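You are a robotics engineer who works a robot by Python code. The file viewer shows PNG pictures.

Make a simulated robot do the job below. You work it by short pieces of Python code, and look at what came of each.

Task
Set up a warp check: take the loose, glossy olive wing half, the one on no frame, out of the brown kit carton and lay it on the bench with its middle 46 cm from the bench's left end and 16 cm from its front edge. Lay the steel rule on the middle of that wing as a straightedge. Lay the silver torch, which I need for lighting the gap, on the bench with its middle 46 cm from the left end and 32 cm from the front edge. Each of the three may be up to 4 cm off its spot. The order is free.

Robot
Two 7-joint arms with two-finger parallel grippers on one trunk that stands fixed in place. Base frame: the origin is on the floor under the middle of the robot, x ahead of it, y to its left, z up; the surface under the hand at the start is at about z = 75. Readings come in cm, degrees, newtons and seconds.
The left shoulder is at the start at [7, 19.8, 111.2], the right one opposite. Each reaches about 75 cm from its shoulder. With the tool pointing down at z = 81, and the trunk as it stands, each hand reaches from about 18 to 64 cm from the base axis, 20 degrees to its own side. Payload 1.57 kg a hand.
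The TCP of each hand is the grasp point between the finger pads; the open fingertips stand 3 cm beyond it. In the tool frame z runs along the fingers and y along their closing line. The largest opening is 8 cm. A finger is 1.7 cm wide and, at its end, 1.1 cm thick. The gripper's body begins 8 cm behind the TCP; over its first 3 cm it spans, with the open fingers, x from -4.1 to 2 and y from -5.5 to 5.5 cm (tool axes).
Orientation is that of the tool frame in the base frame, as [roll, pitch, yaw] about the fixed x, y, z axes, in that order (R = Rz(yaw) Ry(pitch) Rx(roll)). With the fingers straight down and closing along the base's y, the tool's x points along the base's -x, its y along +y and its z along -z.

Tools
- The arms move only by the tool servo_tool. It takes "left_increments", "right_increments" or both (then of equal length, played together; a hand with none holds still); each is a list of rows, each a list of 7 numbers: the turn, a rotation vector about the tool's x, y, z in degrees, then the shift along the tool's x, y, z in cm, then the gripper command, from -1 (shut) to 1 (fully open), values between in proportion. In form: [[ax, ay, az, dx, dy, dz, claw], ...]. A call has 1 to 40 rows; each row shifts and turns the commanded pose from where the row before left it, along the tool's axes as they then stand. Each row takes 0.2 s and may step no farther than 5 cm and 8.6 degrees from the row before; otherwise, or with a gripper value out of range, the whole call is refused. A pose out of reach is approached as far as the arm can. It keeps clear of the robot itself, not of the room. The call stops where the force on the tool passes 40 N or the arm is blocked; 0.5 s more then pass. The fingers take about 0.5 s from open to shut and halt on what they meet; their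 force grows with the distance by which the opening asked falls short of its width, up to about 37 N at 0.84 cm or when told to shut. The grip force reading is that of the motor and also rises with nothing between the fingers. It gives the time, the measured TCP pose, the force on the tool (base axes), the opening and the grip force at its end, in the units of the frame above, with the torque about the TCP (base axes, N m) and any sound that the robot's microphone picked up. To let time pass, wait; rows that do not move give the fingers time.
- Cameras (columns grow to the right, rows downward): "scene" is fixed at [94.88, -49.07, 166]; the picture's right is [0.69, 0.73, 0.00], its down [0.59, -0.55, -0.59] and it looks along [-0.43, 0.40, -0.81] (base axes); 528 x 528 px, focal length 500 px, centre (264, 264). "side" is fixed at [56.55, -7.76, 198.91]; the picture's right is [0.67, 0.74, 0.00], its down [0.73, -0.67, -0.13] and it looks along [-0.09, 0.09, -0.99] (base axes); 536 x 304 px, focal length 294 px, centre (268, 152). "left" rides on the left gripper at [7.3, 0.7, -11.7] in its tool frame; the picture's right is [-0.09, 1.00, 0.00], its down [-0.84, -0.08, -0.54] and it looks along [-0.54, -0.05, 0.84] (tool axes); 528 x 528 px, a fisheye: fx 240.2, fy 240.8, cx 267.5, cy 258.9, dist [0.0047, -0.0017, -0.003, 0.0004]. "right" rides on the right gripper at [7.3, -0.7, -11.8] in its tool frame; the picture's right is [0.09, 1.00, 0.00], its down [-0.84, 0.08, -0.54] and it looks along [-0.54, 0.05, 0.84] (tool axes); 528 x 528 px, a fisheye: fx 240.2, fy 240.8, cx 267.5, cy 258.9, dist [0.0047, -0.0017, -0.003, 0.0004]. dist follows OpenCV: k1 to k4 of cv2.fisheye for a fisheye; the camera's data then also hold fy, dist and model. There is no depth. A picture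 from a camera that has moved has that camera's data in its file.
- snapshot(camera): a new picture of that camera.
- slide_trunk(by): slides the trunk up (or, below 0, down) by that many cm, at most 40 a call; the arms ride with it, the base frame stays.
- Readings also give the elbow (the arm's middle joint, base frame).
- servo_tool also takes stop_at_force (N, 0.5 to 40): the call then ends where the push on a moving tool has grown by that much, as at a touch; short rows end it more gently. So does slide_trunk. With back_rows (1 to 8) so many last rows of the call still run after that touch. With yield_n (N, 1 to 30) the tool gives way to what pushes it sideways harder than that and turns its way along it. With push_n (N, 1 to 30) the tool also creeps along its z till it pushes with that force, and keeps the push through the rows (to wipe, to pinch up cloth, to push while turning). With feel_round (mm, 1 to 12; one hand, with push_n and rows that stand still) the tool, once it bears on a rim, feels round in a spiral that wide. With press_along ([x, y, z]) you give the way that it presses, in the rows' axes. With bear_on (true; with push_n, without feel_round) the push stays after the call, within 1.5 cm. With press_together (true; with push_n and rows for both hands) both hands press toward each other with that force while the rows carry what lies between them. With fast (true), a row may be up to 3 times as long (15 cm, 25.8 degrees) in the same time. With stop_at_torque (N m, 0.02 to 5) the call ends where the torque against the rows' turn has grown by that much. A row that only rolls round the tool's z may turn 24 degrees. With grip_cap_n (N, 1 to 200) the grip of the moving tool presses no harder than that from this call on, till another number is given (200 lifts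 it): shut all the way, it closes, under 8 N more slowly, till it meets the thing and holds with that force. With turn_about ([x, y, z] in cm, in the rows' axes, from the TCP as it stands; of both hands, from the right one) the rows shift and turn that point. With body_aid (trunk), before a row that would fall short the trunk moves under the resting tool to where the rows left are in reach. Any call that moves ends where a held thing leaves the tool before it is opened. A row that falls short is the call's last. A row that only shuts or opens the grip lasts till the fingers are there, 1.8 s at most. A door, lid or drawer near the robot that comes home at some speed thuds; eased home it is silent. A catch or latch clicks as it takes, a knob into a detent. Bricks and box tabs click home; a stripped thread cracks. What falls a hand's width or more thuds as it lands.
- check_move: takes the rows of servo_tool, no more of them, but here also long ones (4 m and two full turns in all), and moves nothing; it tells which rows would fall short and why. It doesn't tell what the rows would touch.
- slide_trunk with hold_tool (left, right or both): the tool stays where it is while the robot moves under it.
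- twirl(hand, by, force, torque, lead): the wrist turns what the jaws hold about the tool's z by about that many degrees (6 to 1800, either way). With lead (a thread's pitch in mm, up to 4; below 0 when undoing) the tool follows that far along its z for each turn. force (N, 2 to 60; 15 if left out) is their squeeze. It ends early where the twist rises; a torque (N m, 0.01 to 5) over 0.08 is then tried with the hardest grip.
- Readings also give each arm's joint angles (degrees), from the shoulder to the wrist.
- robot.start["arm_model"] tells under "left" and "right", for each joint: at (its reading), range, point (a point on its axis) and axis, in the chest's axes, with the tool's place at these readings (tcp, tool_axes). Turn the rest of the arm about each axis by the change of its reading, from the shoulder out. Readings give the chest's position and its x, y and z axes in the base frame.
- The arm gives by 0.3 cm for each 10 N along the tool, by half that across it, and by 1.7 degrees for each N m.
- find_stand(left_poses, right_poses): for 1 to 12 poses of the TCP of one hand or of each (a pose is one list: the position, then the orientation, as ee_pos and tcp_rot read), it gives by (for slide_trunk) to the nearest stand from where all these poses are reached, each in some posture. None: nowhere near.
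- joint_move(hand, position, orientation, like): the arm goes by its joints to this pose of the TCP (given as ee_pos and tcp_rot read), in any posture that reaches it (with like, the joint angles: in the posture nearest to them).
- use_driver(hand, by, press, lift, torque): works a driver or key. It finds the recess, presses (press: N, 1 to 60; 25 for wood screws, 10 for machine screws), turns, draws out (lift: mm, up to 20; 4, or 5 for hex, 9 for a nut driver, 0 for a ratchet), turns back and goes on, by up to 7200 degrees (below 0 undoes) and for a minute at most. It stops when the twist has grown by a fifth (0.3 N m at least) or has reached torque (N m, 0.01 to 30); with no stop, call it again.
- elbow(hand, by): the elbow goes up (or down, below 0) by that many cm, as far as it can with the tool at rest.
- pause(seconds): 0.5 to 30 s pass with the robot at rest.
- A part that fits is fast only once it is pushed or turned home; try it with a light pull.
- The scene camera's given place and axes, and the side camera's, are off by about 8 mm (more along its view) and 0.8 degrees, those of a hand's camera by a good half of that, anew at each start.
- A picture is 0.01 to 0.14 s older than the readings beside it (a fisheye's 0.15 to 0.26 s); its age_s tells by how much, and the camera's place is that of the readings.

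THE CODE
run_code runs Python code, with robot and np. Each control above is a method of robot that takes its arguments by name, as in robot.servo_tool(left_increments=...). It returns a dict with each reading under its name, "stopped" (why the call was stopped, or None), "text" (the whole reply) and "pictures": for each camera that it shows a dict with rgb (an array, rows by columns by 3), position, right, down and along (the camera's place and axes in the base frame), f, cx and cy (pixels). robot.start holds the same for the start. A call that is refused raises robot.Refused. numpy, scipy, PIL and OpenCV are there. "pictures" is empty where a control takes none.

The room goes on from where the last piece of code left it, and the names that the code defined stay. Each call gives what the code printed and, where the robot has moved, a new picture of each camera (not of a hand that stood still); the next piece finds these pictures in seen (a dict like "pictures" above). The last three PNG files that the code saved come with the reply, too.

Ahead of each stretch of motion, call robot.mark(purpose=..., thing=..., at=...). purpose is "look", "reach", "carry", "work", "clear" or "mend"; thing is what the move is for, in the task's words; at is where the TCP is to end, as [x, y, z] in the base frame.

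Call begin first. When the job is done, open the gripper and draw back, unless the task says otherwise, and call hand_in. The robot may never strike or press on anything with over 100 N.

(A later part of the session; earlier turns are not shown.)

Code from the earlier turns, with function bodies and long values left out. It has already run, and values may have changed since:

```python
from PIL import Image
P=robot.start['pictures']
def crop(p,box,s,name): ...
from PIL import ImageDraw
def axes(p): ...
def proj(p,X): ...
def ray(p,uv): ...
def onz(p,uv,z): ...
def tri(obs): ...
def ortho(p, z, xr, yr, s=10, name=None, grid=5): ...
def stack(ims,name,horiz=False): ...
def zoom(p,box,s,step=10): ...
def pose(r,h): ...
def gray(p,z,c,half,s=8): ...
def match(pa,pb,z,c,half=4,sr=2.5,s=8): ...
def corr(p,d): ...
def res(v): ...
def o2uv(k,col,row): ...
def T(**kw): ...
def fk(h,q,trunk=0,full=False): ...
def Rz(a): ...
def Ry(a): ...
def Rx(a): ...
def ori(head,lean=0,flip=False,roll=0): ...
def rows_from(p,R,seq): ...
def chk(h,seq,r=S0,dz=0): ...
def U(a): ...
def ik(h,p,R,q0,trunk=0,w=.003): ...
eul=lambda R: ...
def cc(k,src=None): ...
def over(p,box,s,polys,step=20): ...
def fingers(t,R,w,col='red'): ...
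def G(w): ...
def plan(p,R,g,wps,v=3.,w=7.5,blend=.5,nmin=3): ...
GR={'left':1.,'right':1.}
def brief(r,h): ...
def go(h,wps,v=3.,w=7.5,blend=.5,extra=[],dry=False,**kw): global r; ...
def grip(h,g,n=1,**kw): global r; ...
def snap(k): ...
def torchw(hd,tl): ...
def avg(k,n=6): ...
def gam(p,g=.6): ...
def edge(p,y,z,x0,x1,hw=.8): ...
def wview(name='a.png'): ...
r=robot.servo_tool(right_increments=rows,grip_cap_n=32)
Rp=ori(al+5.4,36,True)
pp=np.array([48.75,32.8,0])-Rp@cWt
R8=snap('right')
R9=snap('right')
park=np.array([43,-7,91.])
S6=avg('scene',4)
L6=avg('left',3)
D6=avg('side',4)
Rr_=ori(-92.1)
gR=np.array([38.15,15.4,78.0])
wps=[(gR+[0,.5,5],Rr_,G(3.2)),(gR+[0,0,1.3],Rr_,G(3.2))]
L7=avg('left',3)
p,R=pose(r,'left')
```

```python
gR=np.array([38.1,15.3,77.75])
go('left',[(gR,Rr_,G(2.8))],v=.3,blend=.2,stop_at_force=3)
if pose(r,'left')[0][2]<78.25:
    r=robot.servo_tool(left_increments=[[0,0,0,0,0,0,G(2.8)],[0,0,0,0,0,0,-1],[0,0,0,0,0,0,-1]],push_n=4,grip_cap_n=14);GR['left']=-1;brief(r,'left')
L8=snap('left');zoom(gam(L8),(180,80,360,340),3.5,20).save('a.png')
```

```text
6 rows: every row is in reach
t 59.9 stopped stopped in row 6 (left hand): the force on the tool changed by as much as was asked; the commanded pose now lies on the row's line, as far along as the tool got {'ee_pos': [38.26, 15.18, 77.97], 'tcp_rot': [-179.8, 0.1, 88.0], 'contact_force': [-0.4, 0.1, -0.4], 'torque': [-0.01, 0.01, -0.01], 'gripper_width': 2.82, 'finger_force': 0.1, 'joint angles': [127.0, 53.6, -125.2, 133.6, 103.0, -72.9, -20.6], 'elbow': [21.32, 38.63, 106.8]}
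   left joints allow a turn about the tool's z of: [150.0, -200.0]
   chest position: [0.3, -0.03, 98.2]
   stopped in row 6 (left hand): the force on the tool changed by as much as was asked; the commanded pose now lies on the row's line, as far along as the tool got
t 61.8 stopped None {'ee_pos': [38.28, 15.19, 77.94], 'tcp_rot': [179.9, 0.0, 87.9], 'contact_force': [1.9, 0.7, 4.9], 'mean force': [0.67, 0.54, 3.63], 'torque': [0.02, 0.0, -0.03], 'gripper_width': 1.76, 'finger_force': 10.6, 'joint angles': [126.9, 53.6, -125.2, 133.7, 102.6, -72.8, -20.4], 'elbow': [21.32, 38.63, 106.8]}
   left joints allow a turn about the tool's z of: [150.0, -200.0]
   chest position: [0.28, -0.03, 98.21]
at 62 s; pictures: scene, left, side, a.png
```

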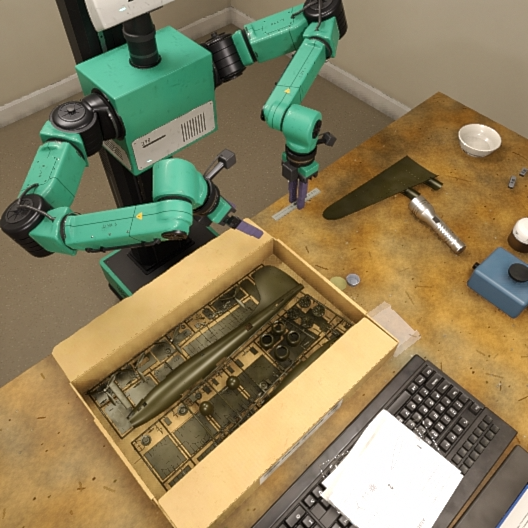

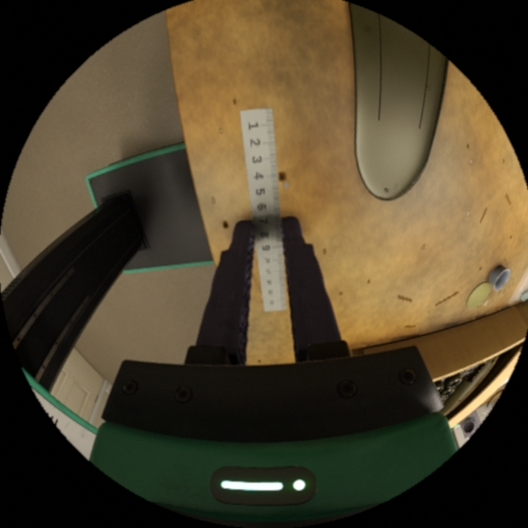

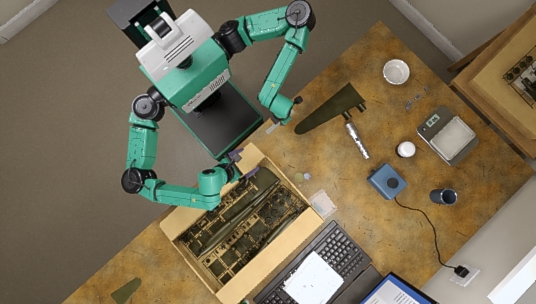

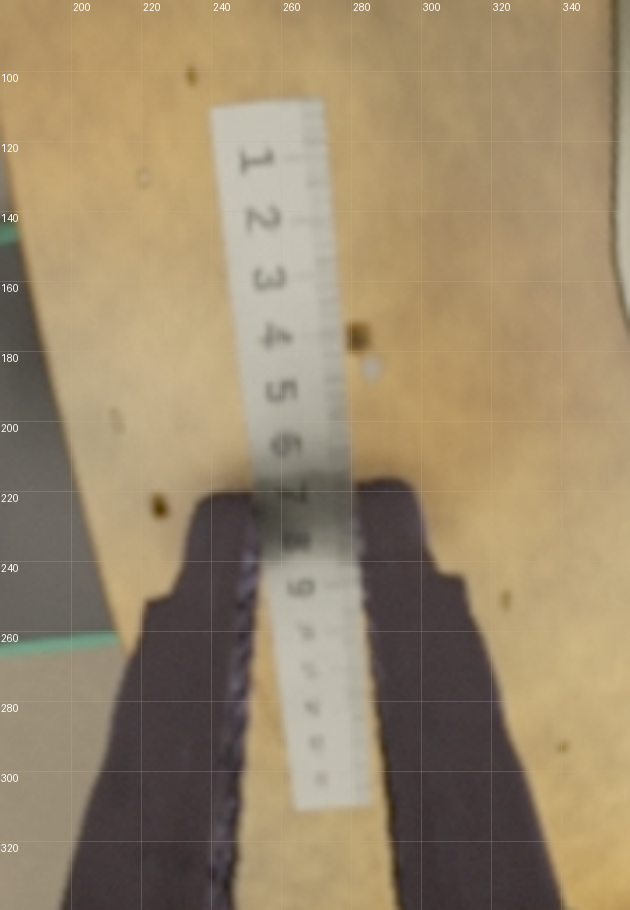

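```python
p,R=pose(r,'left');Rq=ori(-98.3);pq=np.array([49.0,33.2,78.3])
robot.mark(purpose='carry',thing='steel rule',at=[float(x) for x in pq])
go('left',[(p+[0,0,2.6],R,-1),([48.9,33.0,80.8],Rq,-1),([49,33.2,79.7],Rq,-1)],v=1.7,blend=.8)
L9=snap('left');S7=snap('scene')
stack([zoom(gam(L9),(180,60,360,360),3,20),zoom(gam(S7),(320,140,450,240),7,20)],'a.png',True)
```

```text
19 rows: every row is in reach
t 65.9 stopped None {'ee_pos': [48.94, 33.32, 79.52], 'tcp_rot': [-179.5, 0.0, 81.7], 'contact_force': [-0.7, 0.6, -1.0], 'torque': [0.01, 0.01, -0.02], 'gripper_width': 1.76, 'finger_force': 11.0, 'joint angles': [118.2, 61.1, -121.0, 96.3, 102.7, -83.2, -67.5], 'elbow': [20.48, 40.31, 103.77]}
   left joints allow a turn about the tool's z of: [100.0, -240.0]
   chest position: [0.19, -0.04, 98.24]
at 66 s; pictures: scene, left, side, a.png
```

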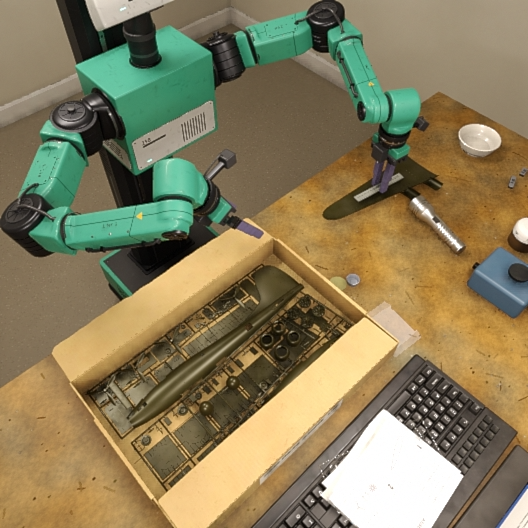

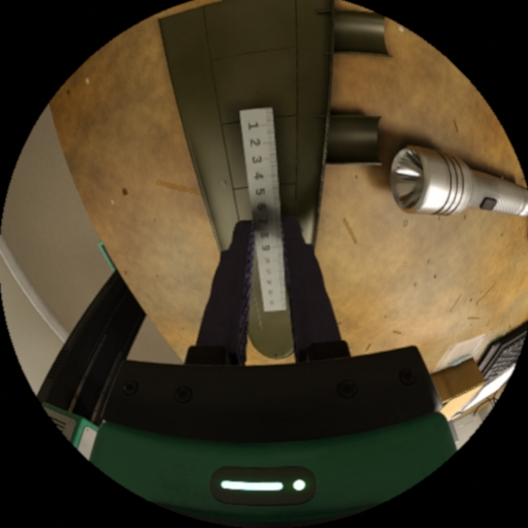

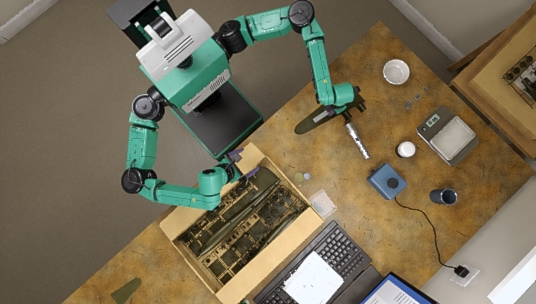

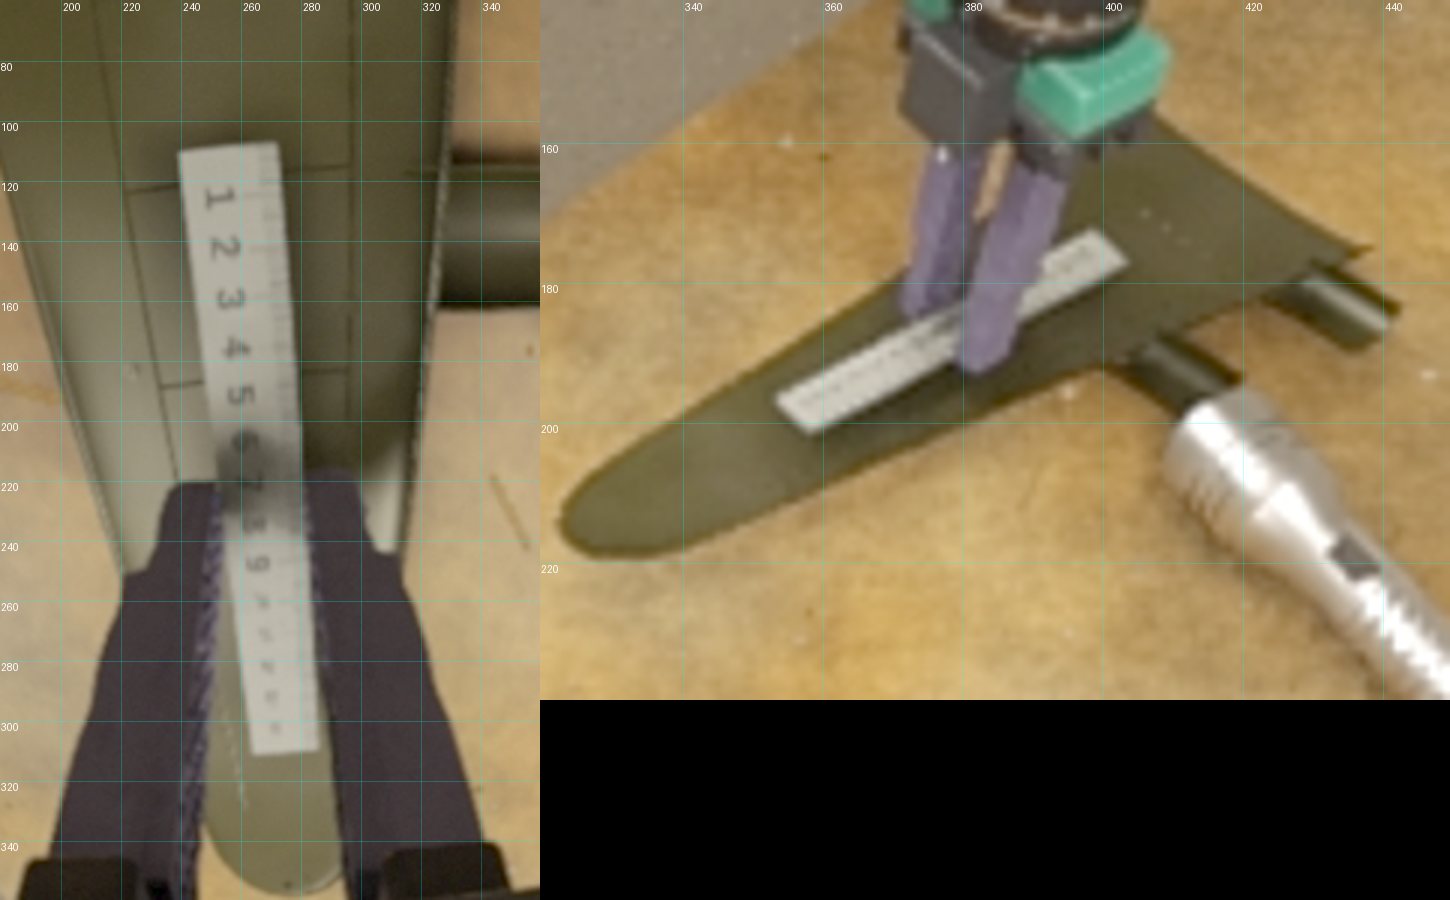

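```python
go('left',[([48.95,33.3,77.95],Rq,-1)],v=.25,blend=.2,stop_at_force=2.5)
L9=snap('left');S7=snap('scene')
stack([zoom(gam(L9),(180,60,360,360),3,20),zoom(gam(S7),(320,140,450,240),7,20)],'a.png',True)
```

```text
8 rows: every row is in reach
t 67.9 stopped stopped in row 7 (left hand): the force on the tool changed by as much as was asked; the commanded pose now lies on the row's line, as far along as the tool got {'ee_pos': [48.88, 33.3, 78.49], 'tcp_rot': [179.8, -0.1, 81.5], 'contact_force': [0.7, 0.6, 0.8], 'torque': [-0.02, -0.04, 0.01], 'gripper_width': 1.76, 'finger_force': 11.2, 'joint angles': [116.7, 62.0, -121.0, 97.6, 101.0, -81.2, -66.8], 'elbow': [19.84, 40.72, 103.05]}
   left joints allow a turn about the tool's z of: [100.0, -240.0]
   chest position: [0.18, -0.04, 98.27]
   stopped in row 7 (left hand): the force on the tool changed by as much as was asked; the commanded pose now lies on the row's line, as far along as the tool got
at 68 s; pictures: scene, left, side, a.png
```

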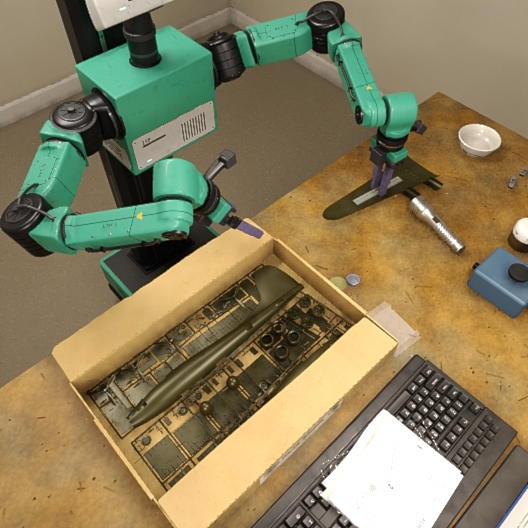

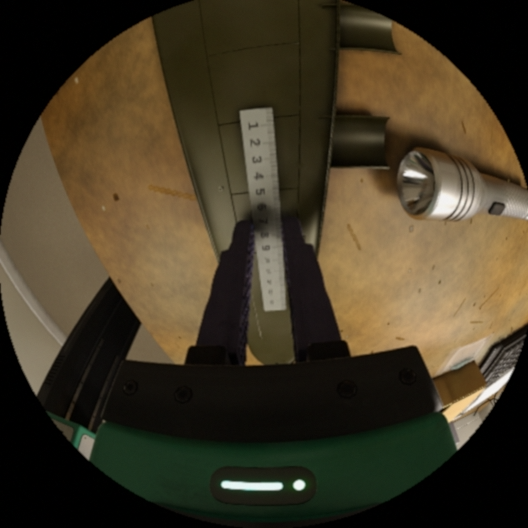

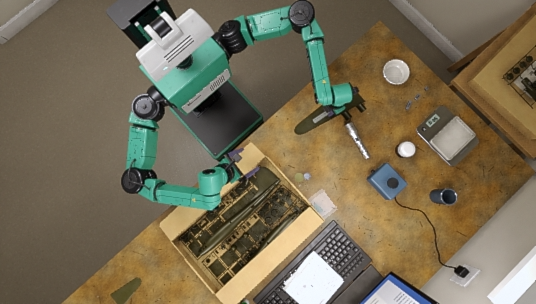

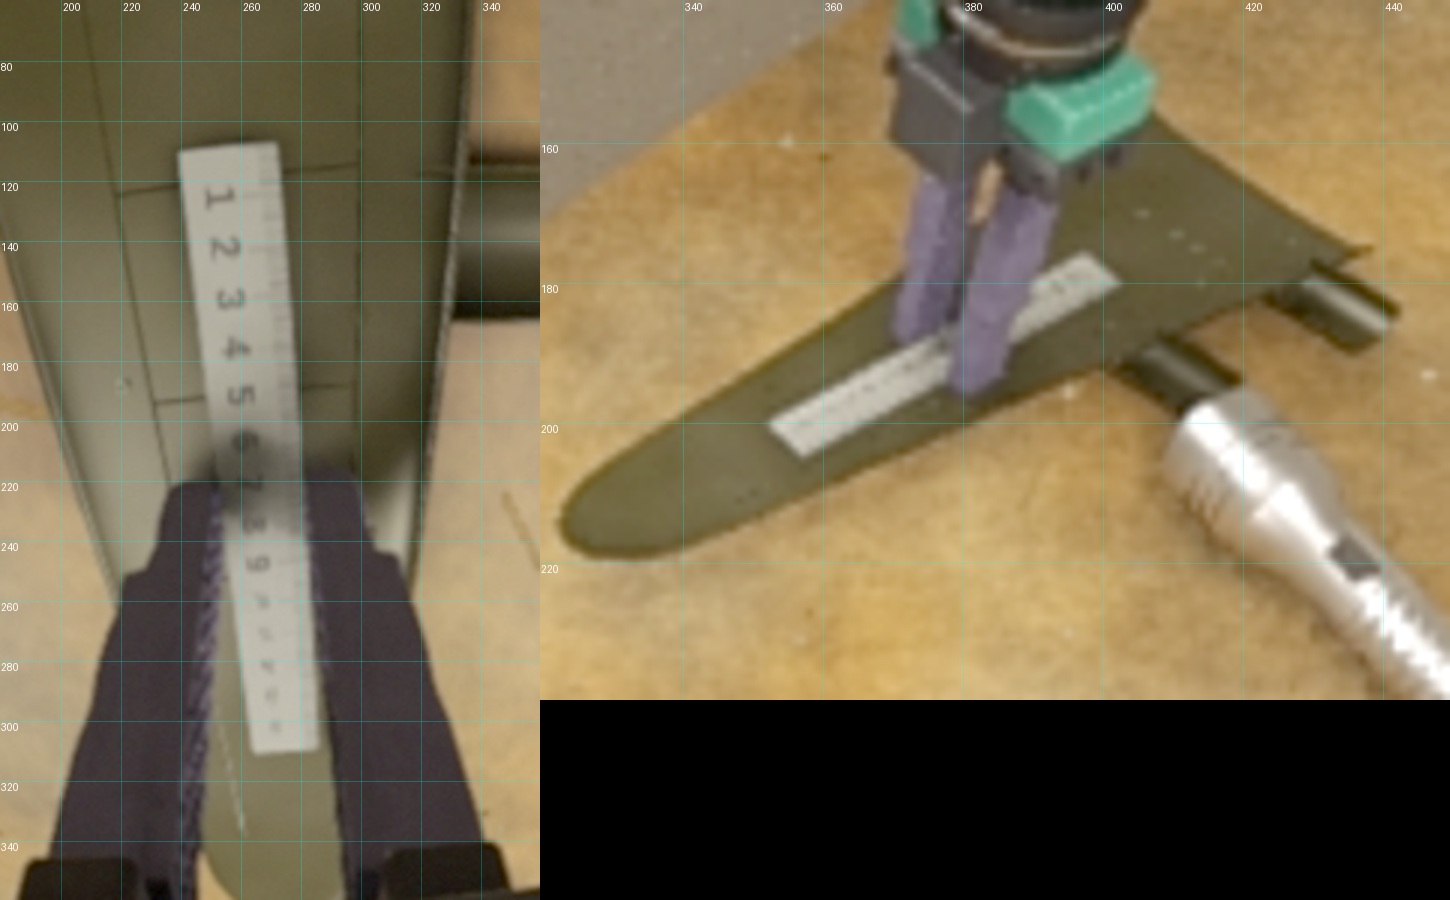

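```python
end=np.array([45,34,91.])
robot.mark(purpose='clear',thing='steel rule',at=[float(x) for x in end])
p,R=pose(r,'left')
r=robot.servo_tool(left_increments=[[0,0,0,0,0,-.1,G(2.25)],[0,0,0,0,0,0,G(2.25)],[0,0,0,0,0,0,G(2.25)]]);GR['left']=G(2.25);brief(r,'left')
if r['left_gripper_width']>2.0:
    go('left',[(p+[0,0,3],R,G(2.4)),(end,R,1)],v=2.5,blend=.6)
r=robot.pause(seconds=1.5)
La=snap('left');Sa=avg('scene',3);Da=avg('side',3)
def marks(im,xr,yr,s):
    d=ImageDraw.Draw(im)
    for x,y in[(50.25,33.5),(66.25,33.5)]:
        c,rw=(yr[1]-y)*s,(xr[1]-x)*s;d.ellipse([c-4*s,rw-4*s,c+4*s,rw+4*s],outline='red');d.ellipse([c-2,rw-2,c+2,rw+2],fill='red')
    return im
stack([marks(ortho(c,75.4,(31,80),(8,84),12),(31,80),(8,84),12) for c in (Sa,Da)],'a.png')
marks(ortho(La,75.4,(31,80),(8,84),15),(31,80),(8,84),15).save('b.png')
stack([Image.fromarray(P['scene']['rgb']),Image.fromarray(Sa['rgb'].astype(np.uint8))],'c.png',True)
```

```text
t 69.1 stopped None {'ee_pos': [48.93, 33.3, 78.52], 'tcp_rot': [179.9, 0.0, 81.5], 'contact_force': [-0.3, 0.8, -0.4], 'mean force': [0.22, -0.06, -0.13], 'torque': [-0.03, 0.02, 0.05], 'gripper_width': 2.23, 'finger_force': 0.1, 'joint angles': [116.6, 61.7, -120.9, 97.3, 101.3, -81.4, -67.0], 'elbow': [20.01, 40.65, 103.19]}
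   left joints allow a turn about the tool's z of: [100.0, -240.0]
   chest position: [0.2, -0.04, 98.28]
9 rows: every row is in reach
t 71.2 stopped None {'ee_pos': [44.99, 34.04, 91.02], 'tcp_rot': [179.5, -0.2, 81.6], 'contact_force': [0.0, -0.5, -0.5], 'torque': [-0.01, 0.03, -0.01], 'gripper_width': 8.01, 'finger_force': 0.1, 'joint angles': [132.3, 66.9, -114.6, 101.2, 108.0, -101.0, -65.8], 'elbow': [16.84, 41.77, 105.73]}
   left joints allow a turn about the tool's z of: [100.0, -240.0]
   chest position: [0.18, -0.03, 98.24]
at 73 s; pictures: scene, left, side, a.png, b.png, c.png
```

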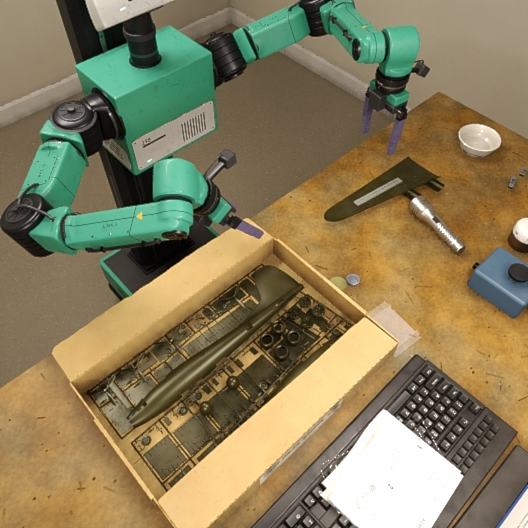

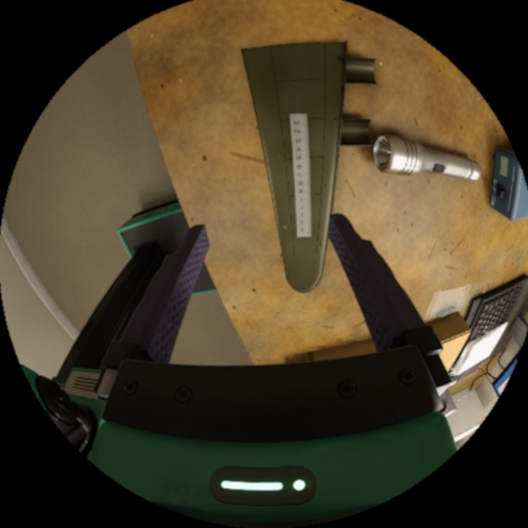

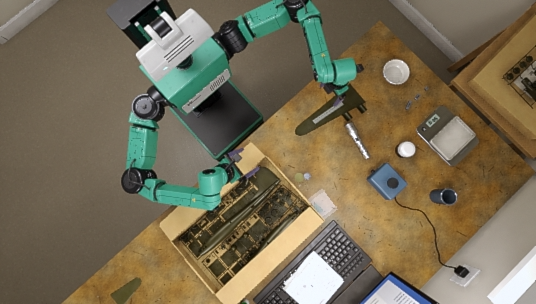

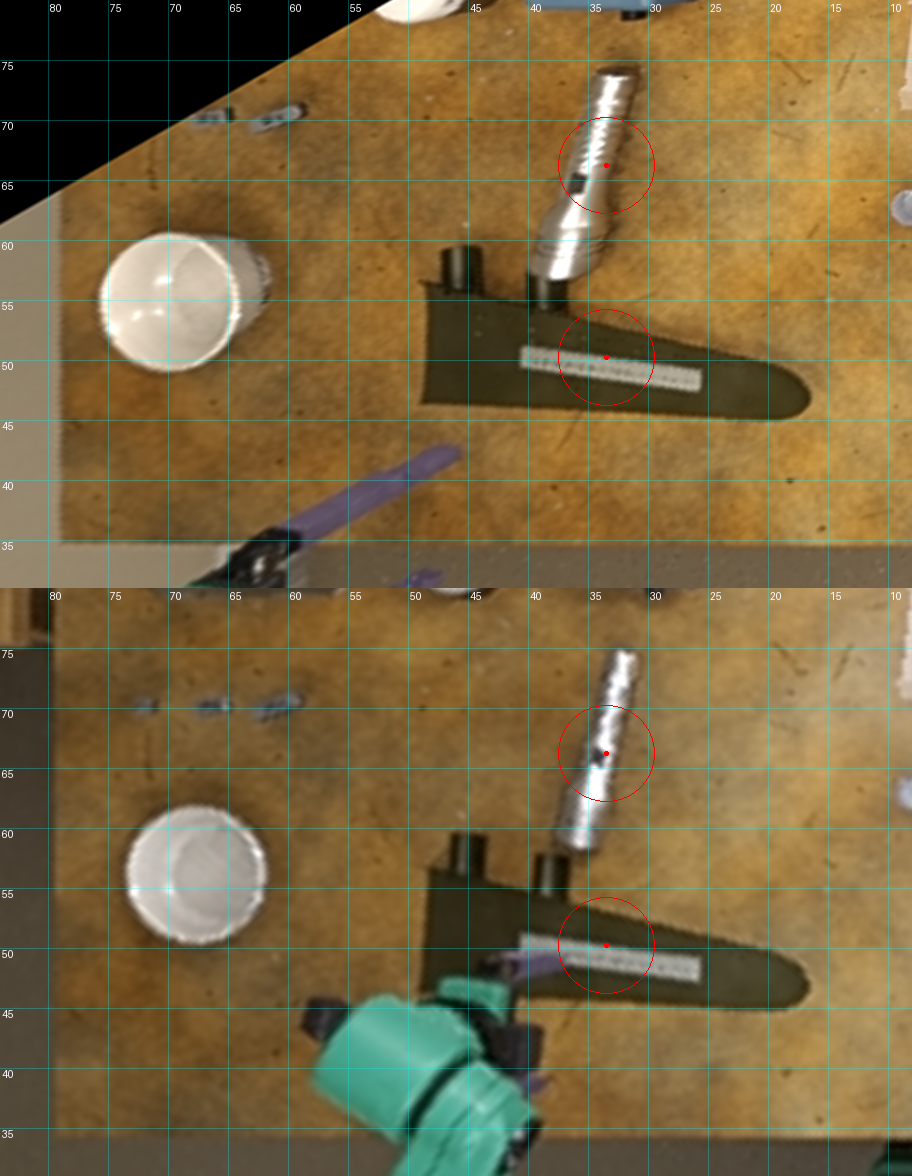

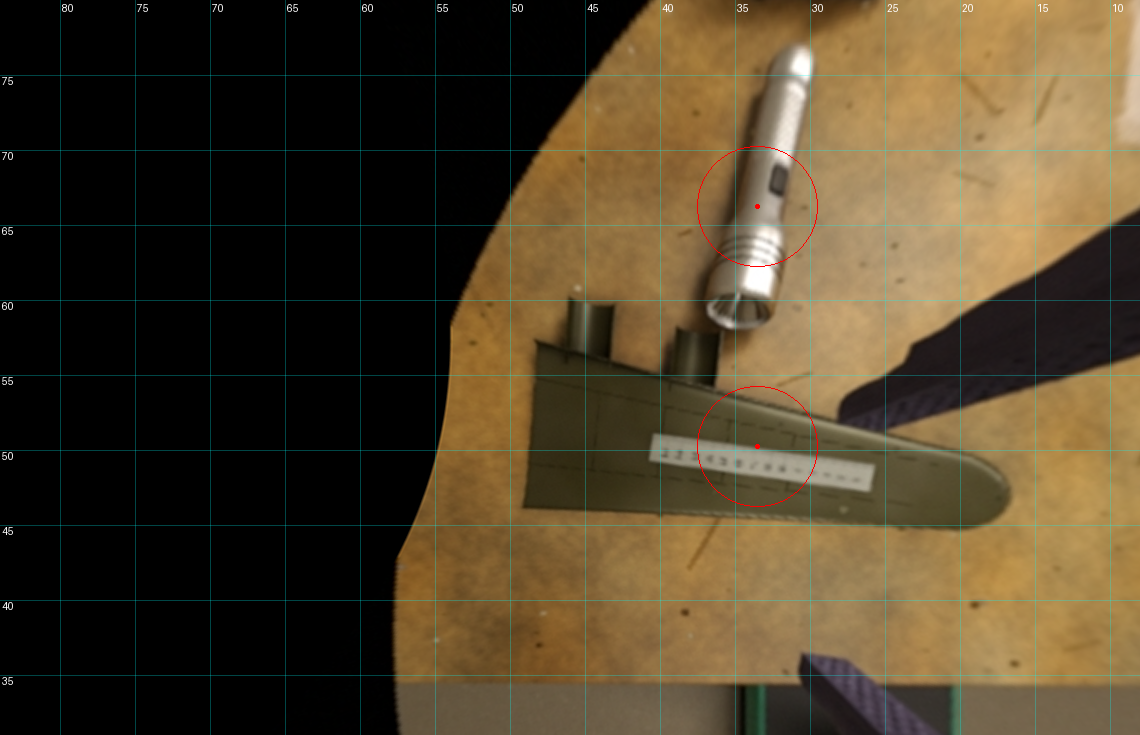

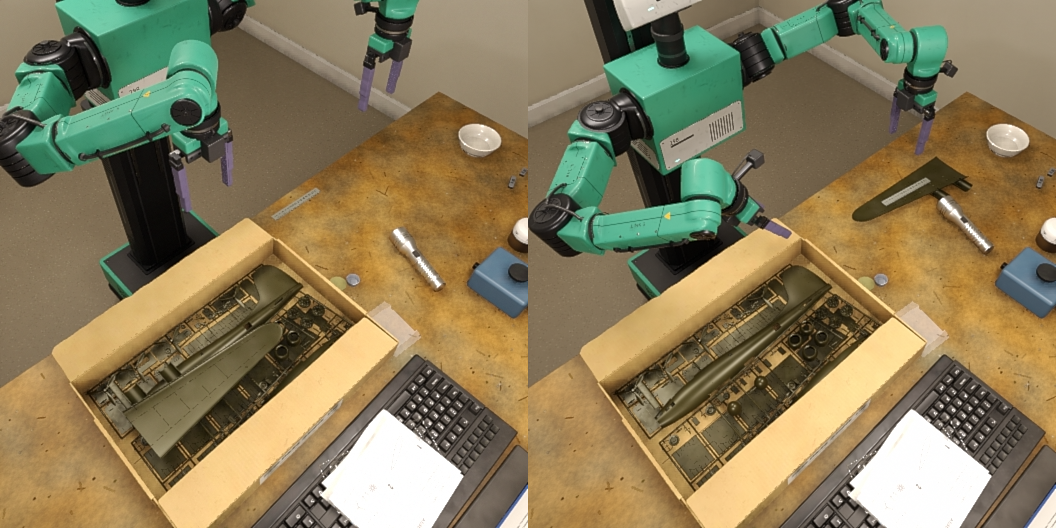

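Request:
hand_in()

```text
Handed in.
```

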